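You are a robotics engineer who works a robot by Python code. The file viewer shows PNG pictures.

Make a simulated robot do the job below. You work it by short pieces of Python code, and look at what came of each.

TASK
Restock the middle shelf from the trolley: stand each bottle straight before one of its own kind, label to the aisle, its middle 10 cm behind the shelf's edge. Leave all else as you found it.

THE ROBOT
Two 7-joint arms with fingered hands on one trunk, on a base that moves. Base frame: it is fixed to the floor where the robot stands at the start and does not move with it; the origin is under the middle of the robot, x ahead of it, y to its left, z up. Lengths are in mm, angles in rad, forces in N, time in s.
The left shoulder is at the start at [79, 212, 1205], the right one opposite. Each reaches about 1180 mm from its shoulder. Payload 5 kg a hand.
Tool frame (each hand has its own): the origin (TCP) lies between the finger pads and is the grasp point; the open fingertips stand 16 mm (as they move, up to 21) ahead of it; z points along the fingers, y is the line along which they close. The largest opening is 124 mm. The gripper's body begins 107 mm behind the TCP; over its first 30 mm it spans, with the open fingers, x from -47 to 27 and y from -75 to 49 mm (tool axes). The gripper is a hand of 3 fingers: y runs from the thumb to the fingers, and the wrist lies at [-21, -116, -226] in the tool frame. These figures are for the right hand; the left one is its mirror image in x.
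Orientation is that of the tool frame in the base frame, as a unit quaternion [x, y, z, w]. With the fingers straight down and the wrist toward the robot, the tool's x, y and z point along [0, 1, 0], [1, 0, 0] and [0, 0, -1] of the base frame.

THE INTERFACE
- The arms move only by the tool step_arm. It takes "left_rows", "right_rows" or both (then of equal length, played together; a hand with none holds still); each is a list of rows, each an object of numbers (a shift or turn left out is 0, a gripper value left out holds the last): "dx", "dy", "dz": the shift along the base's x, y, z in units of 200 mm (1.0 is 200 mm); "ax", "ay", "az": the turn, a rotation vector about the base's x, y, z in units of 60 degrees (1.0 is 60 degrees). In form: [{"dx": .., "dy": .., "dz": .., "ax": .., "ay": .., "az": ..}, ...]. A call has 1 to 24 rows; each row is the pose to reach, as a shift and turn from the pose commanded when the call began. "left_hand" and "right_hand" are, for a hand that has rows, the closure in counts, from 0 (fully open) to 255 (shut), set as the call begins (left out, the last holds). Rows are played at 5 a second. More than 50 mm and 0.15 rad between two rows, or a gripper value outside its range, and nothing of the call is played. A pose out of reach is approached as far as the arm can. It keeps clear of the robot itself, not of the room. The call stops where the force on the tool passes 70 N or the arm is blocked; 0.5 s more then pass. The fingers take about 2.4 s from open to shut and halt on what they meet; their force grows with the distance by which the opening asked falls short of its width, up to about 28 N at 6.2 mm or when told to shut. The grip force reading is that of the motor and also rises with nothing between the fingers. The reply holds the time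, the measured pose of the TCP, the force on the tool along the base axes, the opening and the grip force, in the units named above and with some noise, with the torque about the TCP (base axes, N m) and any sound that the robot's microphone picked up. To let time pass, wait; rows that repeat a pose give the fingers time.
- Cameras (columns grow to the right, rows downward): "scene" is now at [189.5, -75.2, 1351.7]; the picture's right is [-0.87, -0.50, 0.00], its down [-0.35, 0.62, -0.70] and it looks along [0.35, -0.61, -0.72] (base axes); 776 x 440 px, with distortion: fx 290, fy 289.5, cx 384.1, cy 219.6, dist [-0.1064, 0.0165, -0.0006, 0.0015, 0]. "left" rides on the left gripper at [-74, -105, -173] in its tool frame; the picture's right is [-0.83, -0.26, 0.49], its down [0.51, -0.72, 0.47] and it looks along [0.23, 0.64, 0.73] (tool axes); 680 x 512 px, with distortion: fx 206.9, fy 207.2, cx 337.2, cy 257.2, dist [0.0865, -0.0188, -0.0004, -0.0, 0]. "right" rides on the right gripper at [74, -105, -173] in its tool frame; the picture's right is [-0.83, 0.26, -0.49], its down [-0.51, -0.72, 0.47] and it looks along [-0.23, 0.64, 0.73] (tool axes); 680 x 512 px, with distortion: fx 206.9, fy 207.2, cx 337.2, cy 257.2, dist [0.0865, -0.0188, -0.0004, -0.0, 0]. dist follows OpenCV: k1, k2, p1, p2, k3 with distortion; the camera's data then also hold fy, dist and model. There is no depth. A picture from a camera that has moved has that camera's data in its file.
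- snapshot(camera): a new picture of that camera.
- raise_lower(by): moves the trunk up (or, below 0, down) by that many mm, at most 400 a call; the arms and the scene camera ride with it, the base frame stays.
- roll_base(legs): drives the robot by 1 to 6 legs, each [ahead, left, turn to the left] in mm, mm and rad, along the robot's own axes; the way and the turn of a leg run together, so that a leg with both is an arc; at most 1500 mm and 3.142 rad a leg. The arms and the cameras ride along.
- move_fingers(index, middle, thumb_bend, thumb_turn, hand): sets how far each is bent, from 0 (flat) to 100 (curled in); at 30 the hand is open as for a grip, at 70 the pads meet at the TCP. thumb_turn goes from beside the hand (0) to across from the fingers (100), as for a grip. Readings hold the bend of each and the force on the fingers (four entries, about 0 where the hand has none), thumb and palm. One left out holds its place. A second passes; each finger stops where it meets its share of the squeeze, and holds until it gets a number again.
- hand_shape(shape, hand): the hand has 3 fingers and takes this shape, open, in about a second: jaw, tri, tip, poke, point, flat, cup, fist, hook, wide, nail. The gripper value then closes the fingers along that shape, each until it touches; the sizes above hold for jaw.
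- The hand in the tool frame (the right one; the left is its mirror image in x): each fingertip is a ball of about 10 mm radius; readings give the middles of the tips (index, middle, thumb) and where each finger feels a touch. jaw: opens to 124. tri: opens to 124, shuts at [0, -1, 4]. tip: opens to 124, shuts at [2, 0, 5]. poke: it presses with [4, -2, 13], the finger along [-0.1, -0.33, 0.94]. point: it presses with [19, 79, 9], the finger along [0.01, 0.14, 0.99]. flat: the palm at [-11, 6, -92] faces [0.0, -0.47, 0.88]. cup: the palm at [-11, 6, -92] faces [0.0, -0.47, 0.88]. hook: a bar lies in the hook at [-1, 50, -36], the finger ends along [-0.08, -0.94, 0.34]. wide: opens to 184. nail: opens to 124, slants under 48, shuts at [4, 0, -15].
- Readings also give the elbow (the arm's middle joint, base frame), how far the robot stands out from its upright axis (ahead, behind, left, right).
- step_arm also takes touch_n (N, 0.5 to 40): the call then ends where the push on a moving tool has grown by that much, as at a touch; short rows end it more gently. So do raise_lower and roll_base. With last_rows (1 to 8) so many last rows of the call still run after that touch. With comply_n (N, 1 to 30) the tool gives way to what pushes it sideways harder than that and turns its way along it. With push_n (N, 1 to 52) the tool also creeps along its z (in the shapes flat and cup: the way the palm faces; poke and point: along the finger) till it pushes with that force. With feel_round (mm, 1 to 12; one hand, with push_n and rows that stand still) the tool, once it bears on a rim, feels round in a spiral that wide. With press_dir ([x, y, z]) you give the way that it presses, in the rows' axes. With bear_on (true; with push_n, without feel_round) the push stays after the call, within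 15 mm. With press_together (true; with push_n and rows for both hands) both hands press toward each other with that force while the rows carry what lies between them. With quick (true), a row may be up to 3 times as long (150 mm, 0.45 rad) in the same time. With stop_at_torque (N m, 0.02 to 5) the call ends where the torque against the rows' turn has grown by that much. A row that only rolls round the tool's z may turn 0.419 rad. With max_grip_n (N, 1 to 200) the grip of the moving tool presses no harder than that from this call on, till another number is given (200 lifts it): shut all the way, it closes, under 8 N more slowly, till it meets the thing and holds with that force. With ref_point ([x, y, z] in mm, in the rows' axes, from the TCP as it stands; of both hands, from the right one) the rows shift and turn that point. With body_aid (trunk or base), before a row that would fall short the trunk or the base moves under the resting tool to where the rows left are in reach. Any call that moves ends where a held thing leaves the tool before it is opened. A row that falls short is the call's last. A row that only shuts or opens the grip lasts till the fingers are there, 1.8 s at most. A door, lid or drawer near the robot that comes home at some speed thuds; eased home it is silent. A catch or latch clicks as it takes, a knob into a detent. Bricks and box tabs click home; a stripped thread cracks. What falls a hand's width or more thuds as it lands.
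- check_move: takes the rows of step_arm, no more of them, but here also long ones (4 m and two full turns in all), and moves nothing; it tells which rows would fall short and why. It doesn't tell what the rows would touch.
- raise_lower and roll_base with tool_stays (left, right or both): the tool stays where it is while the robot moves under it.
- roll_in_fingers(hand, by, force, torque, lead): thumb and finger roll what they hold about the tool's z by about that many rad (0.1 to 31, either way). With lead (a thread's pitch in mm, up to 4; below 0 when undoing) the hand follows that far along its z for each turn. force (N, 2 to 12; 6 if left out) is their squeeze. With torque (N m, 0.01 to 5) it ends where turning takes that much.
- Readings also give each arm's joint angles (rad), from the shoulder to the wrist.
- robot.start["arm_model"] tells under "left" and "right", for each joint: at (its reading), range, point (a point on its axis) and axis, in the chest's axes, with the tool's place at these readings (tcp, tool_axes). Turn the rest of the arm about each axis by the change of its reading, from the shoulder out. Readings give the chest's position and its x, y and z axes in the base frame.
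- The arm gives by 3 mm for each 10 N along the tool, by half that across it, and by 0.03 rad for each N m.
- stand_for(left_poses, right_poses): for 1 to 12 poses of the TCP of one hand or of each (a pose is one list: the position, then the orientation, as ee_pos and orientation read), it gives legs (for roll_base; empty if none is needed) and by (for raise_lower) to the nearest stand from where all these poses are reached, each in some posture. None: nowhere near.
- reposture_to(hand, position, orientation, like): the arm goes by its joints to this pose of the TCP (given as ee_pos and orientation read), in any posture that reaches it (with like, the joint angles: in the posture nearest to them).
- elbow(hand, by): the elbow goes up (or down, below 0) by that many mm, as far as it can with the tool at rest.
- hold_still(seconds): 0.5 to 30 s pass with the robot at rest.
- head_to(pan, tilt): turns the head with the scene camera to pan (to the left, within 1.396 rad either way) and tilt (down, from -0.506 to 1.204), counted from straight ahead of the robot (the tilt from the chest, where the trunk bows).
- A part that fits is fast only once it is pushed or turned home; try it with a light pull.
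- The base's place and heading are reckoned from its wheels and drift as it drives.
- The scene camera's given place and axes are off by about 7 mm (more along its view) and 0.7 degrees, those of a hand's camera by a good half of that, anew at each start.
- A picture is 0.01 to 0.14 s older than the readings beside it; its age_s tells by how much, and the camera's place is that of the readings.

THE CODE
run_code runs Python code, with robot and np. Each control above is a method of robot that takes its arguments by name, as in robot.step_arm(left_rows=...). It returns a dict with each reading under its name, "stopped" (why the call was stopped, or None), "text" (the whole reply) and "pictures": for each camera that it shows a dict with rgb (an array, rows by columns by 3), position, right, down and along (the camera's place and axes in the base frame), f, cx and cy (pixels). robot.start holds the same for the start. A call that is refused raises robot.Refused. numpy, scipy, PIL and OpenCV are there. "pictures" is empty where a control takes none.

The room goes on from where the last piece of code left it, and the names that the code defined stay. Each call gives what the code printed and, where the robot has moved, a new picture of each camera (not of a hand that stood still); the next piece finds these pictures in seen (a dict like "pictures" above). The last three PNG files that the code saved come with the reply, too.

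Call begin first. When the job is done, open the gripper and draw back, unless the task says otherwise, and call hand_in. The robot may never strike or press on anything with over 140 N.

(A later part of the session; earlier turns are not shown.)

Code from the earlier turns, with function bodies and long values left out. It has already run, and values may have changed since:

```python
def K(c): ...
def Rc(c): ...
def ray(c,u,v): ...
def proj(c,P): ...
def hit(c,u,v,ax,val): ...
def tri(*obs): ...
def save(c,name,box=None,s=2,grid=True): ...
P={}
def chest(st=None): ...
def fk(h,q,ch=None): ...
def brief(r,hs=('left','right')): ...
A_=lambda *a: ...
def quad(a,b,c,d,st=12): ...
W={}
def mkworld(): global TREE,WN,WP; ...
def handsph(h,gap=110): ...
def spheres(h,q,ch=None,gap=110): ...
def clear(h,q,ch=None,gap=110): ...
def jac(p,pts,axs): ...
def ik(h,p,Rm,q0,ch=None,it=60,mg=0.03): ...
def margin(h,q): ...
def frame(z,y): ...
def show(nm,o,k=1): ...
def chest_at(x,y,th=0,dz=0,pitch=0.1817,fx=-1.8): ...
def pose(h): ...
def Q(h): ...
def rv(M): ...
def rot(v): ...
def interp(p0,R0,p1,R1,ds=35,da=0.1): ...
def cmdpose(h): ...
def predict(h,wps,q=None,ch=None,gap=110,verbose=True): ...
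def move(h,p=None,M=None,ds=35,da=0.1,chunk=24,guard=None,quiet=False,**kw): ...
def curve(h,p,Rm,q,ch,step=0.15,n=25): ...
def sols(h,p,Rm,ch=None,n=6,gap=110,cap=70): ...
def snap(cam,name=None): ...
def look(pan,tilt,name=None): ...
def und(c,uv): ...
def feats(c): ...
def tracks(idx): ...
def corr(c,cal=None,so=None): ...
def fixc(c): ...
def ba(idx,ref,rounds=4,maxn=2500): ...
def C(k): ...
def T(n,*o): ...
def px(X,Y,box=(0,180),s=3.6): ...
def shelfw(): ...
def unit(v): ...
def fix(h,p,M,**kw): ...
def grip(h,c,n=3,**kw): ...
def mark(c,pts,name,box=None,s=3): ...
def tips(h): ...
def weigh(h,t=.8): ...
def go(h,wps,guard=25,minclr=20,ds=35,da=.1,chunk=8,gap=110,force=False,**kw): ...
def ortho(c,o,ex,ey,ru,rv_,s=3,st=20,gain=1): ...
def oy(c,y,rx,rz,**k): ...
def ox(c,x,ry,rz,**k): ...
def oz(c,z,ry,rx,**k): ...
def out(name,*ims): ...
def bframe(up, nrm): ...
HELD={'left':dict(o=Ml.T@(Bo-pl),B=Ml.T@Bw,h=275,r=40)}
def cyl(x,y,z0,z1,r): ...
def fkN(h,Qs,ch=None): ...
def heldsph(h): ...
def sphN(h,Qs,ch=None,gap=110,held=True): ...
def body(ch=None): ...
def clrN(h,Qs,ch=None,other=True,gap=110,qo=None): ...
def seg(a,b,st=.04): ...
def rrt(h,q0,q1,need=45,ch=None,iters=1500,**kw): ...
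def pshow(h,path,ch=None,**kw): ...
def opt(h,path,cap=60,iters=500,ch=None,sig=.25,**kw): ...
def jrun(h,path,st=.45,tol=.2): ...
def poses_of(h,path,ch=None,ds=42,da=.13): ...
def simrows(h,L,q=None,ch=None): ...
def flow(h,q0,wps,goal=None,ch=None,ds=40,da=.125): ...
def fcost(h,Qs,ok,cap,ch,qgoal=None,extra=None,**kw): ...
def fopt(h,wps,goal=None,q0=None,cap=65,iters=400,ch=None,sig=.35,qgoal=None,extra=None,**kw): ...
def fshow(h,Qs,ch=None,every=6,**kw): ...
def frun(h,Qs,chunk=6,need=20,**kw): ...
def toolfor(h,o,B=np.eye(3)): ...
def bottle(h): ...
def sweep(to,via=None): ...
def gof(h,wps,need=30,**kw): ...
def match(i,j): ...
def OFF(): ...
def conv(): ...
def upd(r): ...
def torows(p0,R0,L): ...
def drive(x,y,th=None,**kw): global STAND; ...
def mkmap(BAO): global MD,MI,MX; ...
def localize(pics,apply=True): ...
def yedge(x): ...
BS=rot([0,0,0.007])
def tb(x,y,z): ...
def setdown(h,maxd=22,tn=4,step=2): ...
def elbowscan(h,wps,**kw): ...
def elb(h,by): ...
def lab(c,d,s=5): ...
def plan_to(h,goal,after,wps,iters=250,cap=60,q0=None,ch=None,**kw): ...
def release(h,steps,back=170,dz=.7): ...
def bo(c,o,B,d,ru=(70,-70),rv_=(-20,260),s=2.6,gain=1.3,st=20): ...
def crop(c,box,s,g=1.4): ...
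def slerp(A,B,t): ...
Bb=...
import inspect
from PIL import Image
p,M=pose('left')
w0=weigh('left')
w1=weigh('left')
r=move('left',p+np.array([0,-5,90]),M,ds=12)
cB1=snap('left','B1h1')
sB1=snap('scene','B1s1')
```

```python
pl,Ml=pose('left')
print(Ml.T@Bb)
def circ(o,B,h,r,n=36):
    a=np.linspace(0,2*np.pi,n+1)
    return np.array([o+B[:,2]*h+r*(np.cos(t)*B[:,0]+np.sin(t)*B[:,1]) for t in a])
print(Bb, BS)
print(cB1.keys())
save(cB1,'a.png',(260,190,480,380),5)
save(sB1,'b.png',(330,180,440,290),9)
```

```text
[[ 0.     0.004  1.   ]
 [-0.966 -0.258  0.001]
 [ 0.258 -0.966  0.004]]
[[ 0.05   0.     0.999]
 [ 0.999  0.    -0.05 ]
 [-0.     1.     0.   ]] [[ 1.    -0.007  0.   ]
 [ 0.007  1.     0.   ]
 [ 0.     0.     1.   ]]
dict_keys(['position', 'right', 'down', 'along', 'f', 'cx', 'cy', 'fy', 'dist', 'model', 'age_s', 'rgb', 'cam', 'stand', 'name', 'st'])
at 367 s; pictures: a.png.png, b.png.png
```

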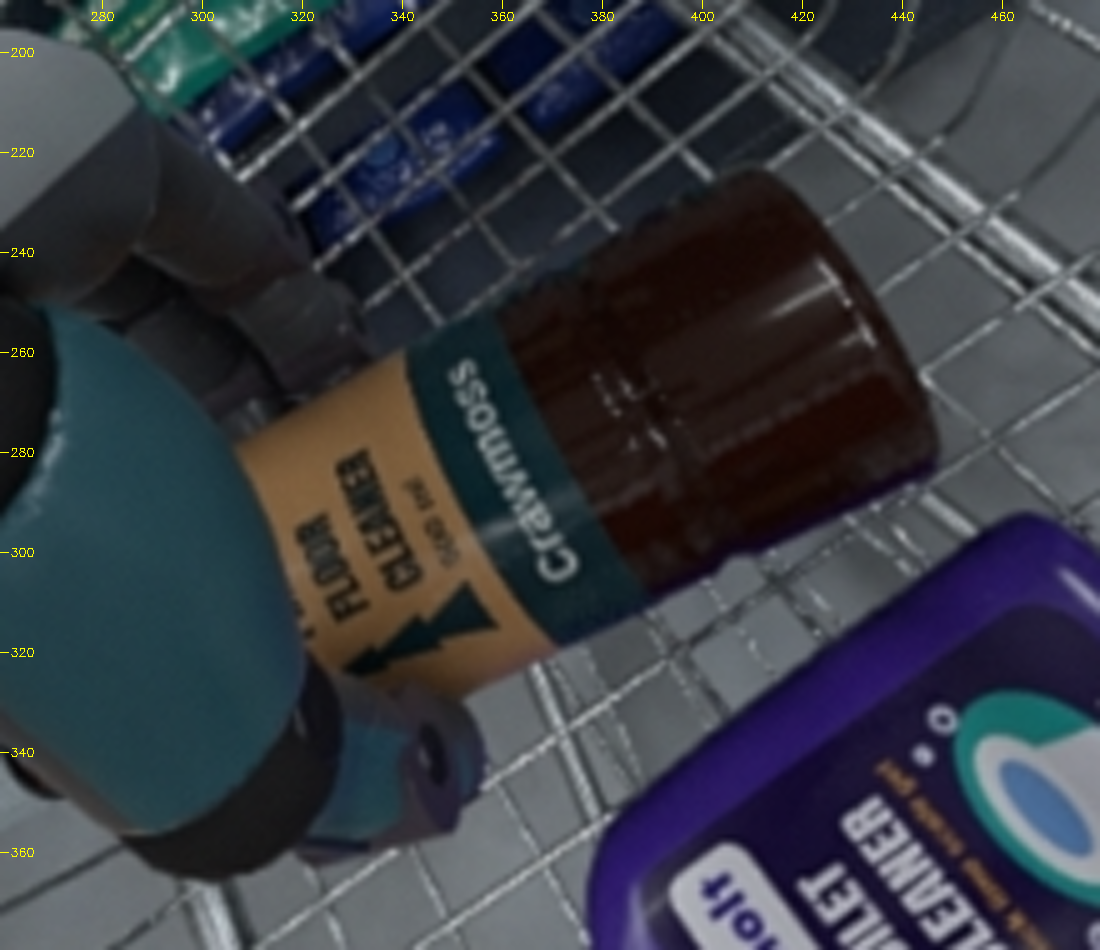

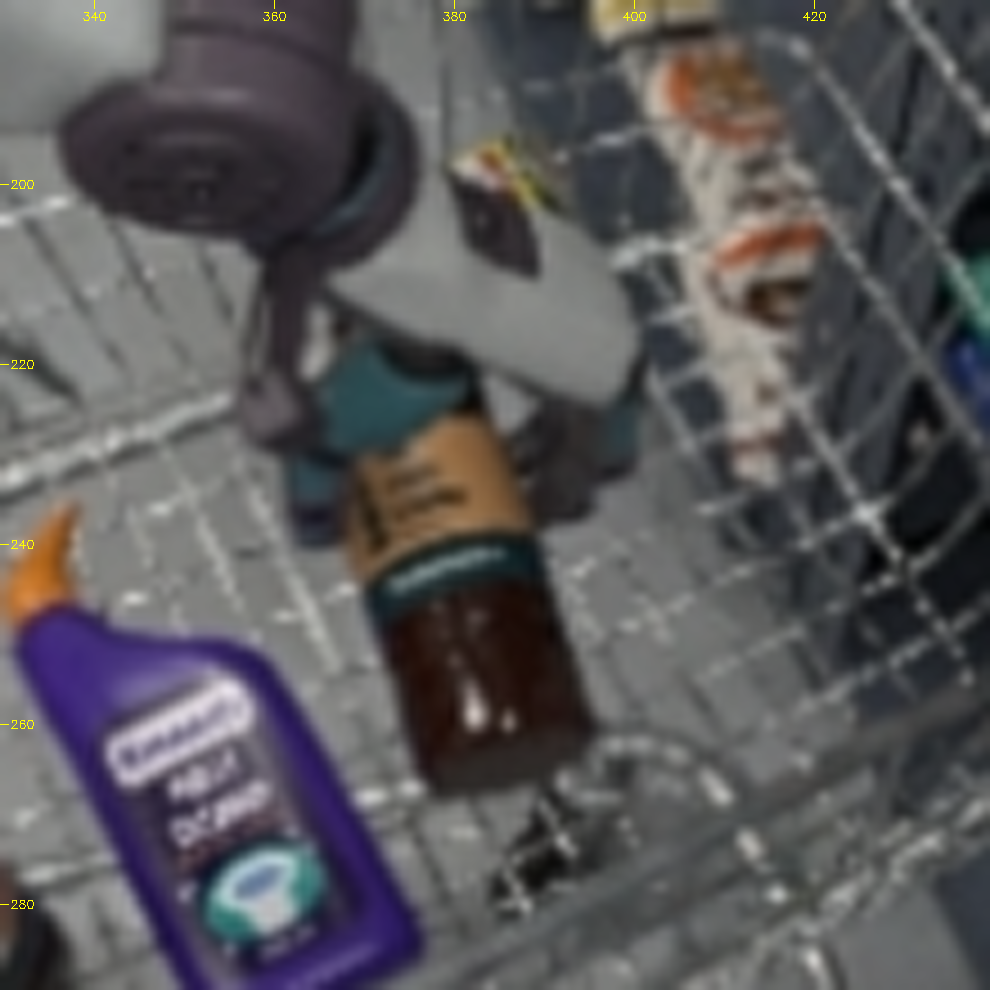

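```python
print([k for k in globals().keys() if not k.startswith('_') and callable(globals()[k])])
import cv2
from scipy.optimize import least_squares
def rayd(c,u,v):
    c=C(c)
    K=np.array([[c['f'],0,c['cx']],[0,c.get('fy',c['f']),c['cy']],[0,0,1.]])
    n=cv2.undistortPointsIter(np.array([[[u,v]]],float),K,np.array(c['dist'],float),None,None,(3,100,1e-9))[0,0]
    d=np.array(c['along'])+n[0]*np.array(c['right'])+n[1]*np.array(c['down'])
    return np.array(c['position'],float),d/np.linalg.norm(d)
o_,d_=rayd(cB1,400,260); print(proj(C(cB1),np.array([o_+200*d_])))
def fitcyl(obs,o0,a0,R0,fixR=False):
    a0=a0/np.linalg.norm(a0); e1=np.cross(a0,[.3,.5,.8]);e1/=np.linalg.norm(e1);e2=np.cross(a0,e1)
    rays=[rayd(c,u,v) for c,u,v in obs]
    def f(x):
        o=o0+x[0]*e1+x[1]*e2;a=a0+x[2]*e1+x[3]*e2;a=a/np.linalg.norm(a)
        res=[]
        for p,d in rays:
            n=np.cross(d,a);n/=np.linalg.norm(n)
            res.append(abs((p-o)@n)-x[4])
        res.append((x[4]-R0)*(10 if fixR else .3))
        return np.array(res)
    s=least_squares(f,[0,0,0,0,R0]);x=s.x
    a=a0+x[2]*e1+x[3]*e2
    return o0+x[0]*e1+x[1]*e2,a/np.linalg.norm(a),x[4],s.fun
def hitcyl(c,u,v,o,a,R):
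    p,d=rayd(c,u,v); pp=(p-o)-((p-o)@a)*a; dd=d-(d@a)*a
    A=dd@dd;Bq=2*pp@dd;Cq=pp@pp-R*R; t=(-Bq-np.sqrt(max(Bq*Bq-4*A*Cq,0)))/(2*A)
    X=p+t*d; h=(X-o)@a; n=(X-o-h*a); return h,n/np.linalg.norm(n)
obs=[(cB1,341,260),(cB1,358,252),(cB1,403,225.5),(cB1,371,318.5),(cB1,389,309.5),(cB1,443,286),(sB1,369.5,243.5),(sB1,376,265),(sB1,388.5,237),(sB1,395,259)]
o,a,R,res=fitcyl(obs,pl,Ml[:,0],32)
print(Ml.T@(o-pl),Ml.T@a,R,res.round(1))
for nm,c,u,v in [('C',cB1,372,304),('s',cB1,351.5,262.5),('base',cB1,438,252),('base2',cB1,445,269),('band',cB1,370,278),('band top',cB1,353,291),('sC',sB1,373,245),('ss',sB1,386,240.5),('sbase',sB1,385,263)]:
    h,n=hitcyl(c,u,v,o,a,R); nt=Ml.T@n; print(nm,round(h,1),np.degrees(np.arctan2(nt[1],-nt[2])).round(1))
```

```text
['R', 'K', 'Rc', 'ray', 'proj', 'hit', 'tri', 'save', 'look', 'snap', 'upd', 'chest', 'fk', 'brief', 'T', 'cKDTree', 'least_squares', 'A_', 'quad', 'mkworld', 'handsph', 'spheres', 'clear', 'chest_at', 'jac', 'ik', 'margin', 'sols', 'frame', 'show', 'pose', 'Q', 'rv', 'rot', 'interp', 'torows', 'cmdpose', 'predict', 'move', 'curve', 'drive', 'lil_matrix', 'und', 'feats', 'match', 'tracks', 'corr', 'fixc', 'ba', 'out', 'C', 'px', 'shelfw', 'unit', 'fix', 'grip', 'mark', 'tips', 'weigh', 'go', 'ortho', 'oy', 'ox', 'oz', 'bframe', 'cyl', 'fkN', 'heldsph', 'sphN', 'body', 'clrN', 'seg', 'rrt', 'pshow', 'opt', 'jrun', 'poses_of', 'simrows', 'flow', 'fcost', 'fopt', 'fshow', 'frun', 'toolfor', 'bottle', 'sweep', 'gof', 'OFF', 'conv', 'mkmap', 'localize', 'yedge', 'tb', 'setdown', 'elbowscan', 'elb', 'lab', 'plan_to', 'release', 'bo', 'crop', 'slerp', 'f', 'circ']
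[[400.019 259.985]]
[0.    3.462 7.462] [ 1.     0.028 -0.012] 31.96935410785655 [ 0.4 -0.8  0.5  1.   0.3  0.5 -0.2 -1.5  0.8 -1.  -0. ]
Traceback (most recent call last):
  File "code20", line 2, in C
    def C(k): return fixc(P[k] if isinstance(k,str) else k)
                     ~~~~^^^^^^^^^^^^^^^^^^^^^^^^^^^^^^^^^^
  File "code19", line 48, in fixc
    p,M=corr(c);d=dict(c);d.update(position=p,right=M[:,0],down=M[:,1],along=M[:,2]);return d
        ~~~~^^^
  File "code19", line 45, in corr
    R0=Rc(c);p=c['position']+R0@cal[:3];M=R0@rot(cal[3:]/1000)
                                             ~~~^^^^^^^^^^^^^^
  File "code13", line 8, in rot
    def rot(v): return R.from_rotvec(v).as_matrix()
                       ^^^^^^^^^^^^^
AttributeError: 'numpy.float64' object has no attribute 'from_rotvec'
at 367 s; pictures: none, as the robot has not moved
```

```python
RB=float(R)
from scipy.spatial.transform import Rotation as R
oB,aB=o.copy(),a.copy()
for nm,c,u,v in [('C',cB1,372,304),('s',cB1,351.5,262.5),('base',cB1,438,252),('base2',cB1,445,269),('band',cB1,370,278),('band top',cB1,353,291),('sC',sB1,373,245),('ss',sB1,386,240.5),('sbase',sB1,385,263)]:
    h,n=hitcyl(c,u,v,oB,aB,RB); nt=Ml.T@n; print(nm,round(h,1),np.degrees(np.arctan2(nt[1],-nt[2])).round(1))
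look(0.1,0.65)
c=snap('scene','shB')
out('a',oy(c,-515,(150,450),(990,1240),s=3.2,gain=1.3))
```

```text
C -40.3 -66.2
s -40.5 13.9
base -106.7 -36.9
base2 -105.3 -64.2
band -50.5 -27.0
band top -31.8 -32.9
sC -37.0 -65.0
ss -35.3 19.0
sbase -109.9 -26.0
at 369 s; pictures: scene, a.png
```

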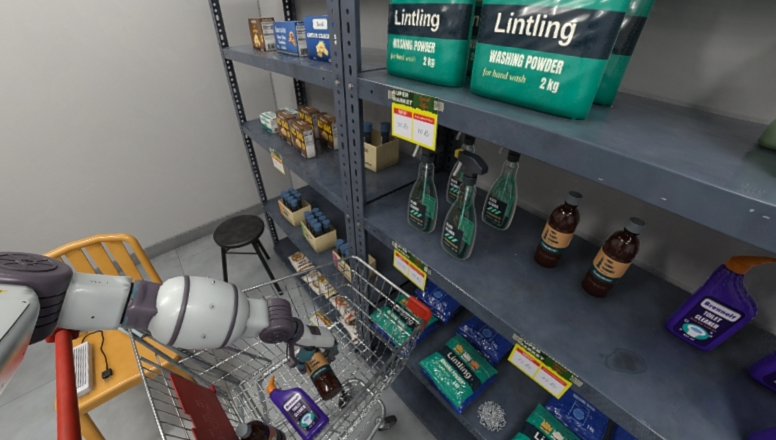

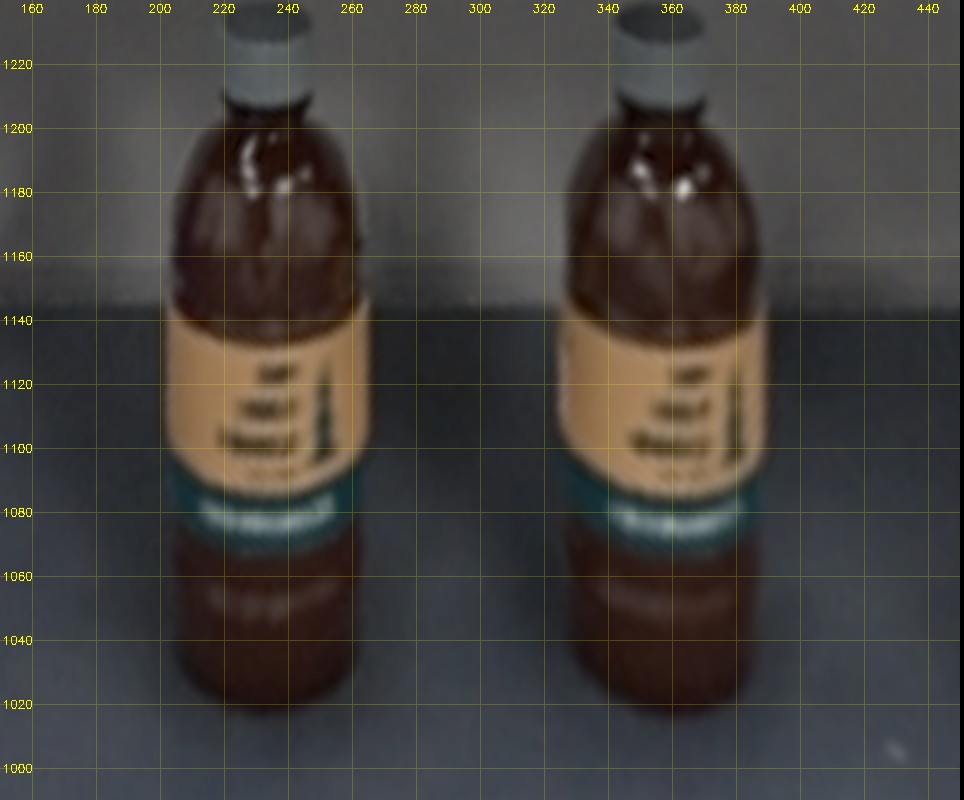

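```python
HELD['left']=dict(o=np.array([-106.5,-1.8,0.5]),B=bframe((1,.01,-.012),(0,-.42,-.906)),h=203,r=31)
g1=tb(363,-215,1045); g2=tb(363,yedge(363)-100,1024)
print(g1,g2)
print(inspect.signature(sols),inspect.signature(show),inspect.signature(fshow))
show(sols('left',g1[0],g1[1])) if False else None
import time
t0=time.time()
S=sols('left',g1[0],g1[1]); 
try: show(S)
except Exception as e: print(e,S[:3])
S2=sols('left',g2[0],g2[1]); 
try: show(S2)
except Exception as e: print(e)
print(time.time()-t0)
```

```text
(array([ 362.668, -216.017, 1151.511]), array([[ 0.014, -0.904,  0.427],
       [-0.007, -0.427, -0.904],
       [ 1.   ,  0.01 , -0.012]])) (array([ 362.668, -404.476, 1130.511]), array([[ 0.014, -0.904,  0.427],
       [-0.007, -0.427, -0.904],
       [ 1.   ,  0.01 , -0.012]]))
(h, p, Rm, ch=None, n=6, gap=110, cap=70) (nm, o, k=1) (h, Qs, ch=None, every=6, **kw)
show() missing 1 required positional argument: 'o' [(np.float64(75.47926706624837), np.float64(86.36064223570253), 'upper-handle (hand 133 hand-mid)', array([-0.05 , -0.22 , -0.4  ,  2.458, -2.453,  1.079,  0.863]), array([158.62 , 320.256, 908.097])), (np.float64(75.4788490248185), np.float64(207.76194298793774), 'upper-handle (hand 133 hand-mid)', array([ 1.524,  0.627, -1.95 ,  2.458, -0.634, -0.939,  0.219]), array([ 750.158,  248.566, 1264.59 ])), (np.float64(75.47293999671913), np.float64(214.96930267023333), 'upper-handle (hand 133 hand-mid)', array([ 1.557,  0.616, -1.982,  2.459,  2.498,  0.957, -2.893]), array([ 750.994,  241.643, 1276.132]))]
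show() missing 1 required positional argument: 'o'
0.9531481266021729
at 369 s; pictures: none, as the robot has not moved
```

```python
show('g1',S,4); show('g2',S2,4)
pl,Ml=pose('left')
ok=gof('left',[(np.array([665,20,860.]),Ml)],need=30,ds=25)
print(ok, Q('left'))
```

```text
g1 clr 86 upper-handle (hand 133 hand-mid) q [-0.05 -0.22 -0.4   2.46 -2.45  1.08  0.86] elb [159. 320. 908.]
g1 clr 208 upper-handle (hand 133 hand-mid) q [ 1.52  0.63 -1.95  2.46 -0.63 -0.94  0.22] elb [ 750.  249. 1265.]
g1 clr 215 upper-handle (hand 133 hand-mid) q [ 1.56  0.62 -1.98  2.46  2.5   0.96 -2.89] elb [ 751.  242. 1276.]
g2 clr 79 upper-rear (hand 72 hand-G1) q [ 0.86  0.3  -1.15  2.02 -0.05 -0.54 -0.78] elb [ 588.  210. 1016.]
g2 clr 73 upper-near (hand 72 hand-G1) q [ 0.3  -0.21 -0.55  2.02 -2.57  0.8   1.05] elb [273. 206. 911.]
plan ok True clr 76 margin 0.49 q [ 1.6   1.08 -2.    2.03  1.11 -0.74  0.29] elb [ 758.  458. 1315.]
t 370.5 stopped None base [127.6, 217.1, -0.7983] chest [128.2, 217.2, 1370.8] trunk [-550.0, 14.0]
left [664.6, 20.4, 860.9] [0.9912, -0.0253, 0.0052, -0.13] F [0.1, 0.9, -5.6] T [-0.02, -0.1, 0.01] gap 53.1 gf 27.6 ff [13.1, 13.9, 0.0, 0.1, 25.9, 0.1] 
   q [1.606, 1.079, -2.004, 2.026, 1.114, -0.737, 0.291] elb [758.4, 455.7, 1316.5]
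   clr 155 fore-handle
True [ 1.606  1.079 -2.004  2.026  1.114 -0.737  0.291]
at 370 s; pictures: scene, left
```

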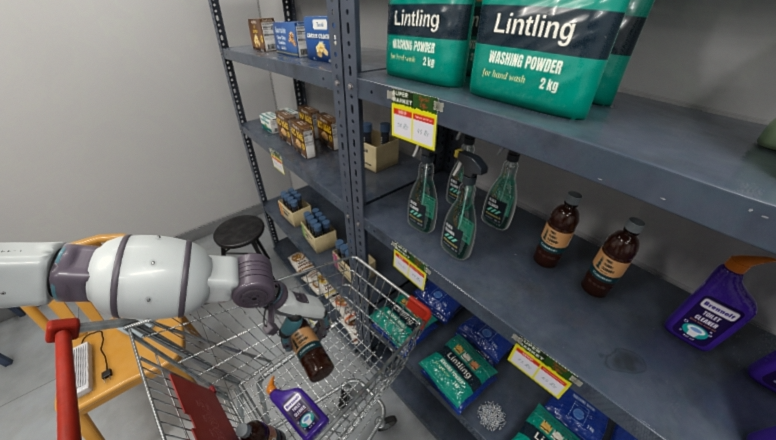

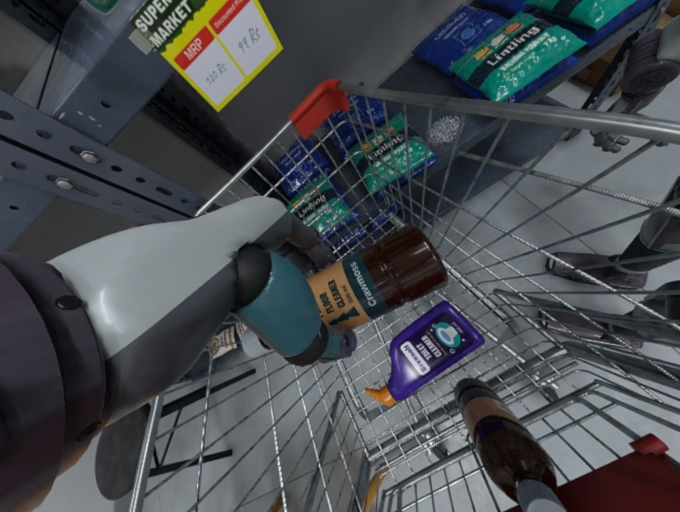

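```python
g1=tb(363,-230,1045)
t0=time.time()
Qs=plan_to('left',[g1],[g2],[np.array([1.52,.66,-1.95,2.42,-.6,-.92,.2])],iters=150,gap=55)
print(time.time()-t0, type(Qs), np.shape(Qs))
```

```text
t 17 cost 8.7 ok True
0 clr 96 [ 1.61  1.08 -2.    2.03  1.11 -0.74  0.29] tcp [666.  20. 861.] elb [ 758.  458. 1316.]
4 clr 97 [ 1.61  0.99 -2.03  2.08  0.69 -0.83  0.25] tcp [689. -19. 865.] elb [ 765.  419. 1311.]
8 clr 121 [ 1.59  0.91 -2.03  2.13  0.26 -0.94  0.2 ] tcp [695. -87. 905.] elb [ 767.  380. 1300.]
12 clr 66 [ 1.56  0.83 -2.02  2.19 -0.19 -1.05  0.14] tcp [ 664. -164.  985.] elb [ 766.  341. 1286.]
16 clr 60 [ 1.53  0.74 -2.02  2.24 -0.66 -1.17  0.08] tcp [ 589. -216. 1097.] elb [ 760.  302. 1271.]
20 clr 69 [ 1.54  0.67 -2.01  2.35 -0.8  -1.15  0.11] tcp [ 481. -224. 1156.] elb [ 755.  269. 1270.]
24 clr 65 [ 1.57  0.59 -1.97  2.43 -0.63 -0.95  0.26] tcp [ 363. -231. 1152.] elb [ 749.  230. 1278.]
min clr 42 at 15 minmargin 0.08 maxstep 0.12
after True
0 clr 65 [ 1.57  0.59 -1.97  2.43 -0.63 -0.95  0.26] tcp [ 363. -231. 1152.] elb [ 749.  230. 1278.]
4 clr 15 [ 1.57  0.39 -1.89  2.11 -0.57 -0.83  0.34] tcp [ 363. -370. 1135.] elb [ 713.  139. 1275.]
5 clr 11 [ 1.57  0.34 -1.88  2.02 -0.57 -0.79  0.37] tcp [ 363. -404. 1131.] elb [ 702.  119. 1273.]
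min clr 11 at 5 minmargin 0.08 maxstep 0.09
16.627883195877075 <class 'numpy.ndarray'> (25, 7)
at 370 s; pictures: none, as the robot has not moved
```

```python
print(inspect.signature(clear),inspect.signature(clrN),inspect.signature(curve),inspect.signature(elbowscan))
q=np.array([1.57,.34,-1.88,2.02,-.57,-.79,.37])
print(clear('left',q,gap=55))
print(clrN('left',np.array([q]),gap=55))
print(clear('left',Qs[15],gap=55))
print(clrN('left',Qs[12:20],gap=55))
```

```text
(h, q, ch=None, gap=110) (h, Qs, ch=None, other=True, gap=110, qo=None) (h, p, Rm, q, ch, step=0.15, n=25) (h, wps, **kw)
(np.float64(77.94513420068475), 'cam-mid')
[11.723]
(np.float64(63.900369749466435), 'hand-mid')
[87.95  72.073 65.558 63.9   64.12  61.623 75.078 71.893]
at 370 s; pictures: none, as the robot has not moved
```

```python
ok=frun('left',Qs,need=25,gap=55)
print(ok)
fix('left',*g1)
cB1=snap('left','B1h2'); sB1=snap('scene','B1s2')
print(bottle('left'))
```

```text
t 377.3 stopped None base [127.7, 217.0, -0.7983] chest [127.6, 218.6, 1370.7] trunk [-550.0, 14.0]
left [363.9, -231.3, 1151.5] [0.6034, -0.3787, 0.5914, 0.3779] F [1.3, -1.0, -4.8] T [-0.02, 0.0, -0.04] gap 52.7 gf 28.1 ff [12.9, 12.9, 0.1, 0.1, 26.4, 0.1] 
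   q [1.566, 0.597, -1.97, 2.428, -0.623, -0.944, 0.26] elb [747.4, 232.4, 1281.8]
   clr [65.] dq [ 0.    0.    0.   -0.    0.01  0.01  0.  ]
True
(array([ 363.361, -229.591, 1045.091]), array([[ 1.   , -0.006, -0.002],
       [ 0.006,  1.   , -0.001],
       [ 0.002,  0.001,  1.   ]]))
at 378 s; pictures: scene, left
```

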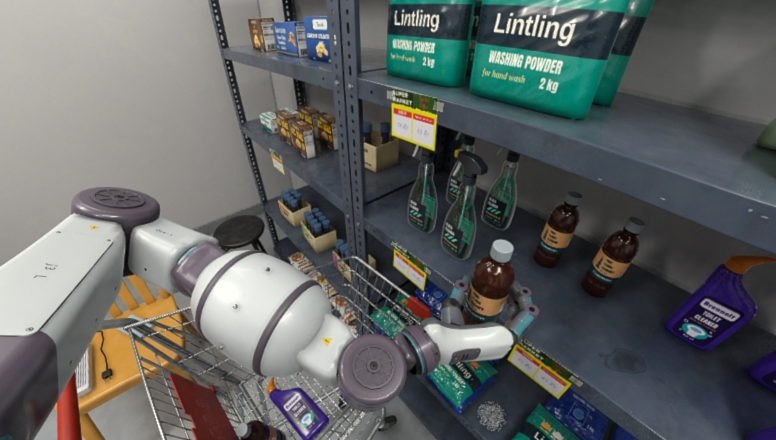

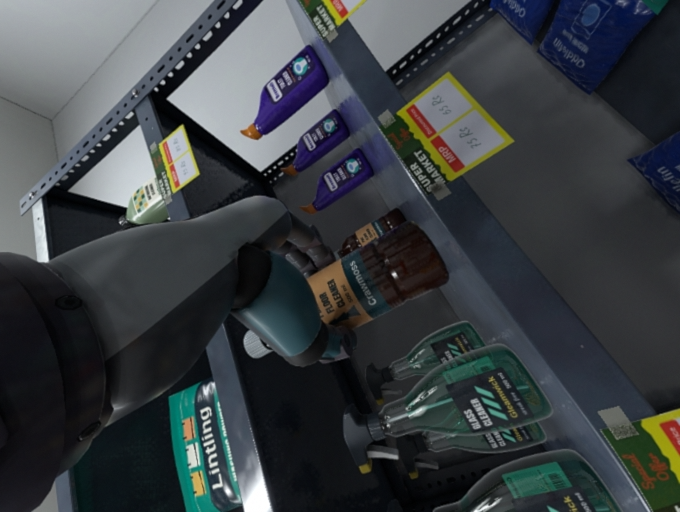

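```python
def ovl(c,curves,box,s,gain=1.3,cols=None):
    cc=C(c); im=np.clip(c['rgb'].astype(float)*gain,0,255).astype(np.uint8)
    x0,y0,x1,y1=box
    im=cv2.resize(im[y0:y1,x0:x1],None,fx=s,fy=s,interpolation=cv2.INTER_CUBIC).copy()
    for i,cu in enumerate(curves):
        uv=(proj(cc,np.array(cu,float))-[x0,y0]+.5)*s-.5
        cv2.polylines(im,[np.round(uv*8).astype(np.int32)],False,(0,255,0) if cols is None else cols[i],1,cv2.LINE_AA,3)
    st=10 if s>=6 else 20
    for x in range((x0//st+1)*st,x1,st): cv2.putText(im,str(x),(int((x-x0+.5)*s)-12,12),0,.4,(255,255,0));cv2.line(im,(int((x-x0+.5)*s),14),(int((x-x0+.5)*s),22),(255,255,0))
    for y in range((y0//st+1)*st,y1,st): cv2.putText(im,str(y),(0,int((y-y0+.5)*s)+4),0,.4,(255,255,0));cv2.line(im,(26,int((y-y0+.5)*s)),(34,int((y-y0+.5)*s)),(255,255,0))
    return im
def brown(o,B):
    return [circ(o,B,3,29),circ(o,B,57,30.6),circ(o,B,73,30.6),circ(o,B,122,30.6),circ(o,B,203,14),np.array([o+B[:,2]*h+B[:,1]*30.6 for h in (57,122)])]
ob_,Bb_=bottle('left')
Image.fromarray(ovl(sB1,brown(ob_,Bb_),(450,230,540,345),8)).save('a.png')
Image.fromarray(ovl(cB1,brown(ob_,Bb_),(230,200,470,380),5)).save('b.png')
```

```text
at 378 s; pictures: a.png, b.png
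```

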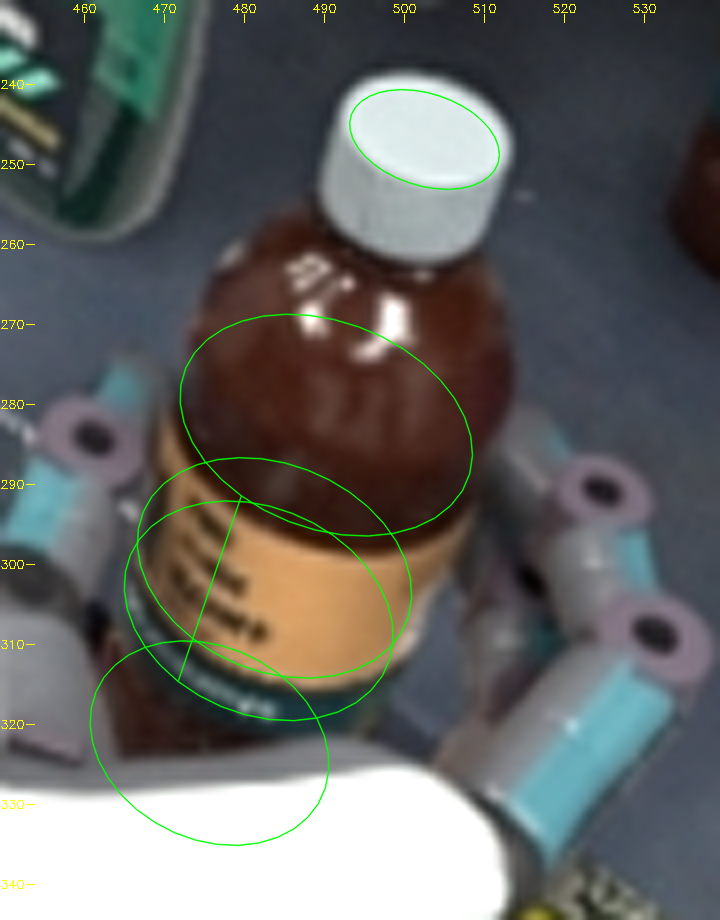

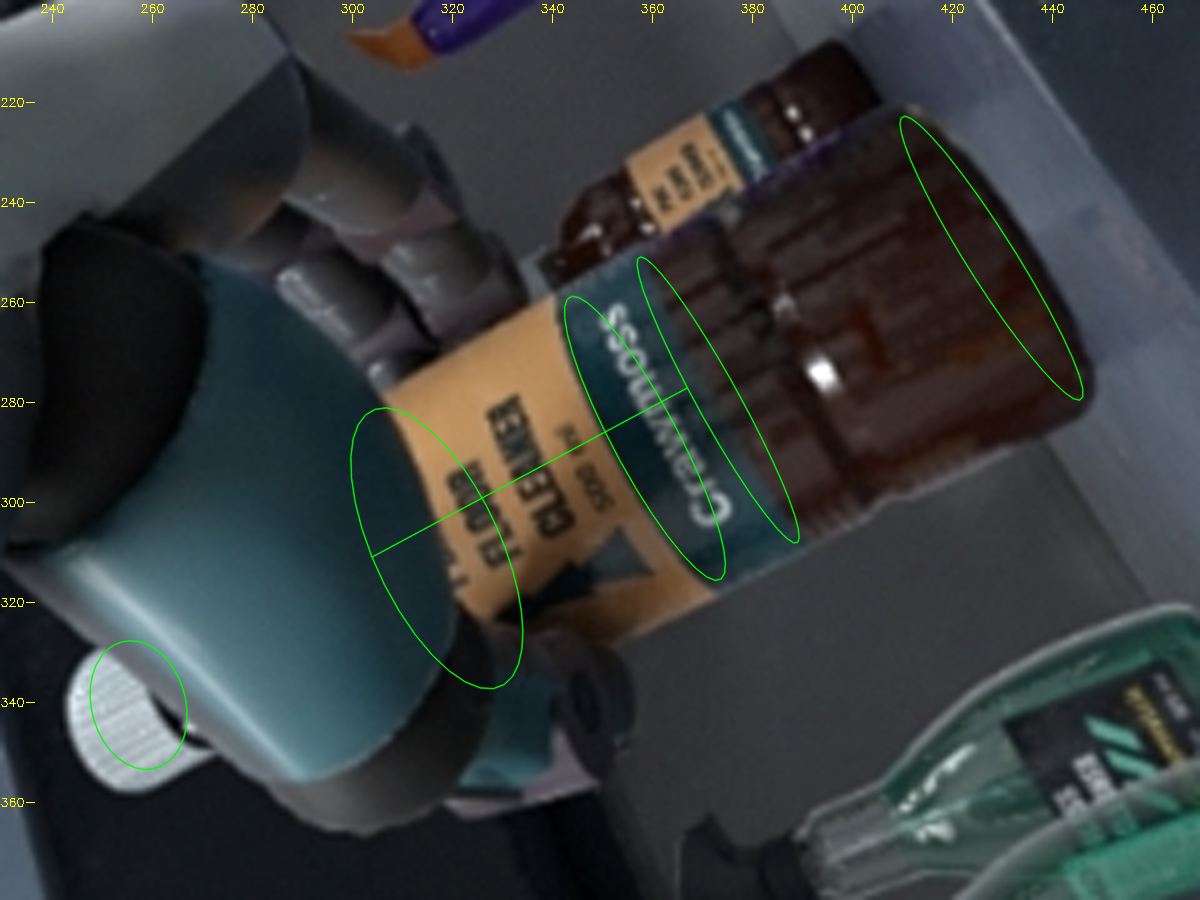

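```python
g2=tb(363,yedge(363)-100,1026)
ok=gof('left',[tb(363,-330,1040),g2],need=8,ds=20,gap=55)
fix('left',*g2)
r=setdown('left',tn=3.5)
print(bottle('left'))
_=weigh('left')
cB1=snap('left','B1h3'); sB1=snap('scene','B1s3')
```

```text
plan ok True clr 13 margin 0.09 q [ 1.57  0.34 -1.87  2.02 -0.57 -0.79  0.36] elb [ 701.  120. 1274.]
t 381.0 stopped None base [127.7, 217.1, -0.7983] chest [127.9, 218.9, 1370.4] trunk [-550.0, 14.0]
left [363.2, -403.4, 1133.5] [0.6021, -0.3786, 0.5921, 0.3787] F [0.5, -0.2, -5.6] T [-0.03, 0.0, -0.03] gap 52.7 gf 28.4 ff [12.9, 12.7, 0.0, 0.0, 26.2, 0.0] 
   q [1.569, 0.346, -1.873, 2.021, -0.559, -0.789, 0.356] elb [700.9, 116.8, 1271.9]
   clr 71 hand-G1
stopped: stopped in row 11 (left hand): the force on the tool changed by as much as was asked; the commanded pose now lies on the row's line, as far along as the tool got
left F [-0.3, -0.7, -2.7] T [-0.02, 0.06, -0.03] gap 52.9 ff [13.3, 13.3, 0.0, 0.0, 26.5, 0.0] [362.0, -404.8, 1114.8]
base [ 361.8 -404.3 1008.3] tilt [-0.005  0.005  0.006]
(array([ 361.828, -404.314, 1008.285]), array([[ 1.   , -0.006,  0.005],
       [ 0.006,  1.   ,  0.005],
       [-0.005, -0.005,  1.   ]]))
left F [-0.1, -0.1, -2.5] T [-0.02, 0.01, -0.01] gap 52.9 ff [13.4, 13.1, 0.1, 0.1, 26.6, 0.0] [362.0, -404.8, 1114.8]
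at 386 s; pictures: scene, left
```

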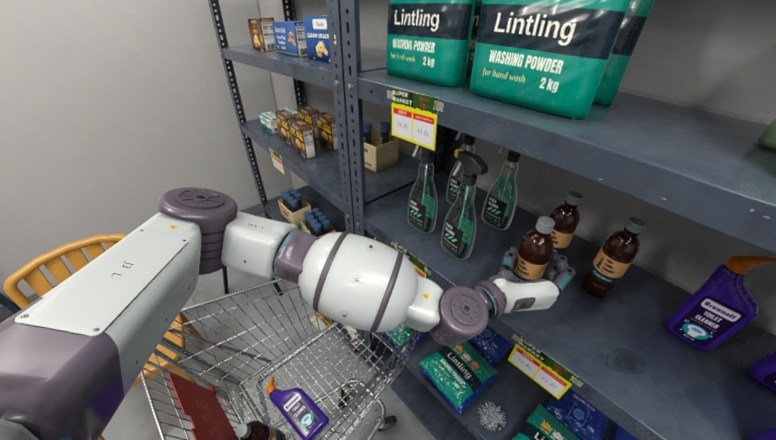

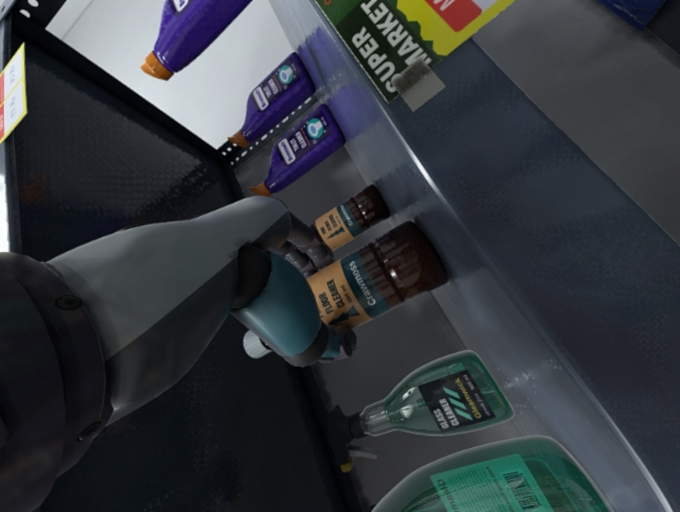

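```python
p,M=pose('left')
move('left',p+np.array([0.5,0.5,-1.0]),M,ds=1,quiet=True)
_=weigh('left')
ob_,Bb_=bottle('left')
release('left',[130,115,80,45],back=170)
print(HELD.keys())
cB1=snap('left','B1h4'); sB1=snap('scene','B1s4')
Image.fromarray(ovl(sB1,brown(np.array([ob_[0],ob_[1],1010]),BS),(490,180,600,310),7)).save('a.png')
```

```text
left F [-0.5, -0.6, -0.3] T [-0.06, 0.03, -0.02] gap 52.9 ff [13.7, 13.5, 0.0, 0.0, 26.2, 0.0] [362.5, -404.5, 1114.6]
left F [-0.7, -2.4, 3.5] T [-0.01, -0.02, 0.01] gap 52.9 ff [13.5, 13.5, 0.1, 0.1, 26.1, 0.0] [362.5, -404.9, 1114.5]
gap 101.8 [0.1, 0.0, 0.0, 0.0, 0.0, 0.0] [[-9.3, 59.7, 4.9], [14.7, 60.8, 4.6], [0.3, -61.8, 3.9]]
plan ok True clr 83 margin 0.11 q [ 1.51  0.4  -1.94  2.4  -0.56 -1.1   0.16] elb [ 710.  147. 1244.]
t 397.7 stopped None base [127.7, 217.0, -0.7983] chest [128.6, 215.7, 1369.4] trunk [-549.0, 14.0]
left [290.7, -251.2, 1147.3] [0.6041, -0.3766, 0.5902, 0.3808] F [-0.2, -0.4, -0.2] T [0.0, 0.01, 0.01] gap 101.8 gf 0.0 ff [0.0, 0.1, 0.1, 0.0, 0.1, 0.0] 
   q [1.51, 0.401, -1.941, 2.403, -0.564, -1.101, 0.169] elb [710.9, 146.7, 1245.6]
   clr 120 hand-mid
dict_keys([])
at 398 s; pictures: scene, left, a.png
```

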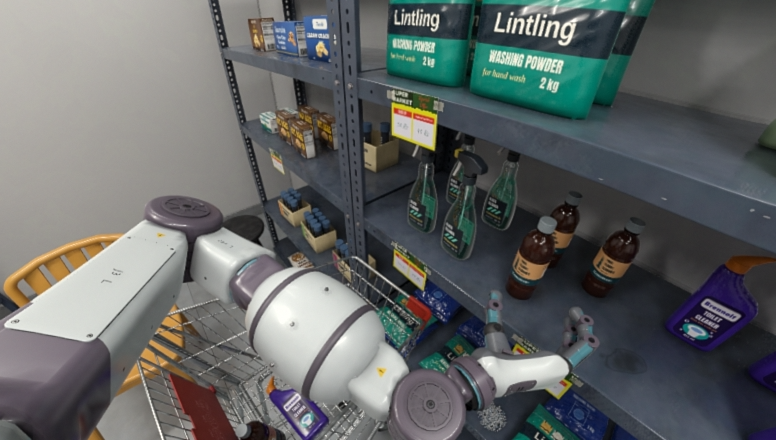

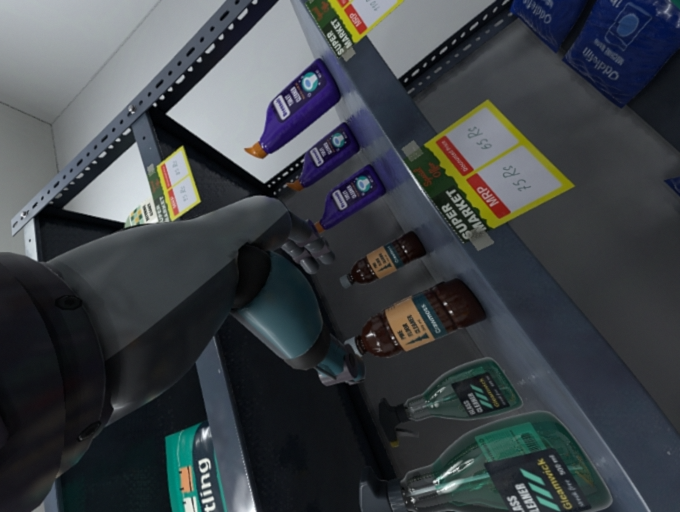

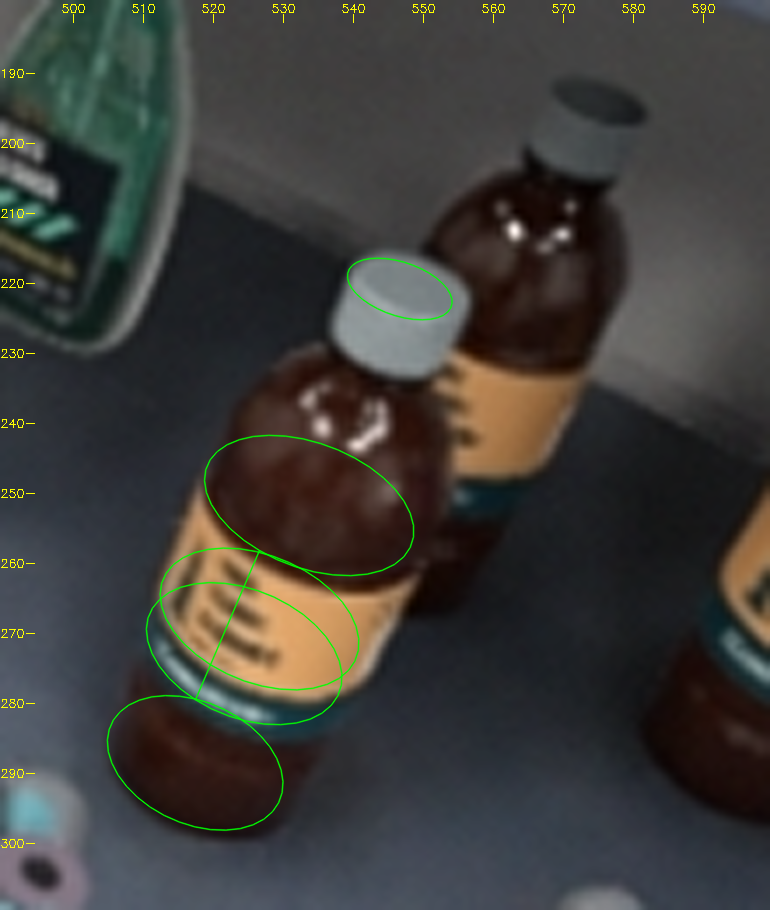

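```python
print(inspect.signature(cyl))
print({k:np.shape(v) for k,v in W.items()})
print(W['P2'].min(0),W['P2'].max(0),W['B2'].min(0),W['B2'].max(0))
am=robot.start['arm_model']['left']
print([j['range'] for j in am['joints']] if 'joints' in am else am)
out('a',oz(P['B1h1'],610,(520,820),(20,200),s=3.5,gain=1.4),oz(P['B1s1'],610,(520,820),(20,200),s=3.5,gain=1.4)) 
```

```text
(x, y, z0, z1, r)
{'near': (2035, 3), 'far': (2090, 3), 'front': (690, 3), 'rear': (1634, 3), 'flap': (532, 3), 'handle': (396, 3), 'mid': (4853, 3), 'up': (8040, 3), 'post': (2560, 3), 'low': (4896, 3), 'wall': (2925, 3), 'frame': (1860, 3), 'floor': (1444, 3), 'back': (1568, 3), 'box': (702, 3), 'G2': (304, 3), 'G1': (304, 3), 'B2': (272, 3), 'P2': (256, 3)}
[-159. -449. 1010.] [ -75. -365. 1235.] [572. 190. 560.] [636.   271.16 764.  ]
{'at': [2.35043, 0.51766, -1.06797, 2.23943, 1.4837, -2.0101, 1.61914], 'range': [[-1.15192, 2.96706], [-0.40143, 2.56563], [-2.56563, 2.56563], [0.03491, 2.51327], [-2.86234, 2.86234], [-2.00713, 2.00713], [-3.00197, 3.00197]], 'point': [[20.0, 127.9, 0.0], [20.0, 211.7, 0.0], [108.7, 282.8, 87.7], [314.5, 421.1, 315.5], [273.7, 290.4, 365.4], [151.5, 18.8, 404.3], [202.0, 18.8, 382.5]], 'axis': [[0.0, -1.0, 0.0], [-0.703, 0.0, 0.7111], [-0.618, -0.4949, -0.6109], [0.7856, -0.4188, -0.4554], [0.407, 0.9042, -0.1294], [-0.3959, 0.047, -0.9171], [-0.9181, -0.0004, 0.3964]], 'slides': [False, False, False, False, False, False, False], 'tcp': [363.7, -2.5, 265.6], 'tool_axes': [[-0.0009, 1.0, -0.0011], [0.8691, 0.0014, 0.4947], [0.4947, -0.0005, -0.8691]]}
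at 398 s; pictures: none, as the robot has not moved
```

```python
W['B1']=cyl(362,-403,1010,1215,33); mkworld()
i1=oz(P['B1h1'],610,(520,820),(20,200),s=3.5,gain=1.4); i2=oz(P['B1s1'],610,(520,820),(20,200),s=3.5,gain=1.4)
print(type(i1), np.shape(i1))
Image.fromarray(np.array(i1)).save('p1a.png');Image.fromarray(np.array(i2)).save('p1b.png')
```

```text
<class 'numpy.ndarray'> (630, 1050, 3)
at 398 s; pictures: p1a.png, p1b.png
```

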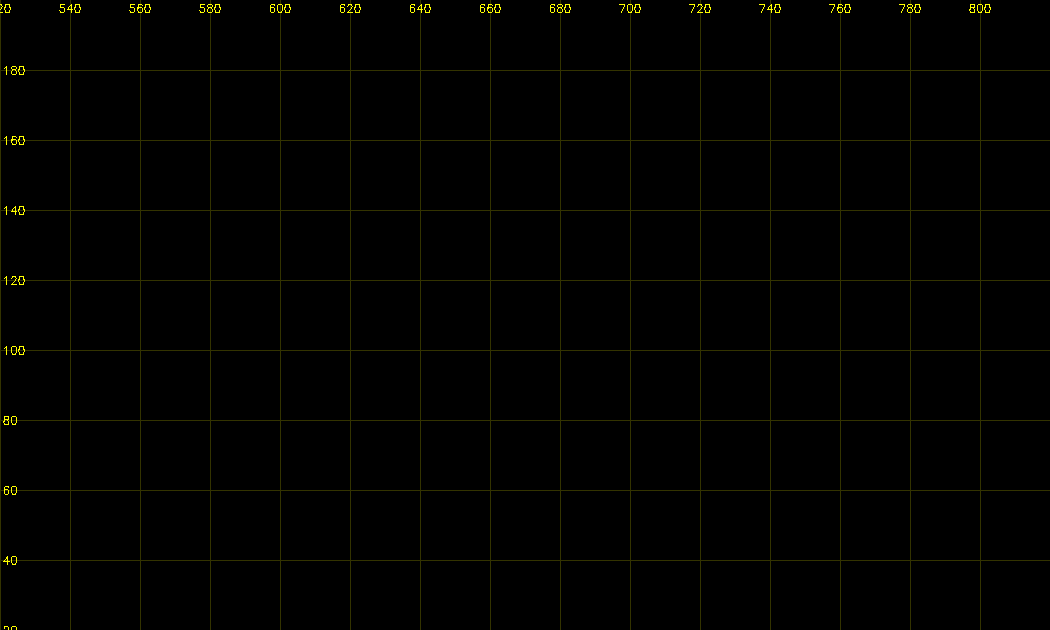

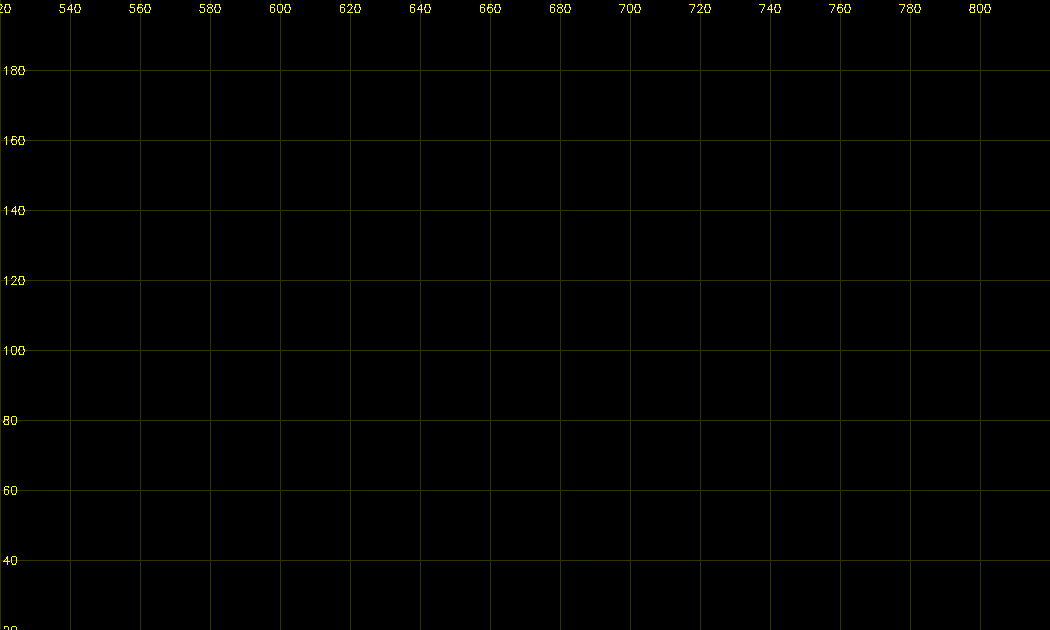

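```python
i1=oz(P['B1h1'],610,(200,20),(520,820),s=3.2,gain=1.4); i2=oz(P['B1s1'],610,(200,20),(520,820),s=3.2,gain=1.4)
Image.fromarray(np.hstack([i1,i2])).save('p1a.png')
```

```text
at 398 s; pictures: p1a.png
```

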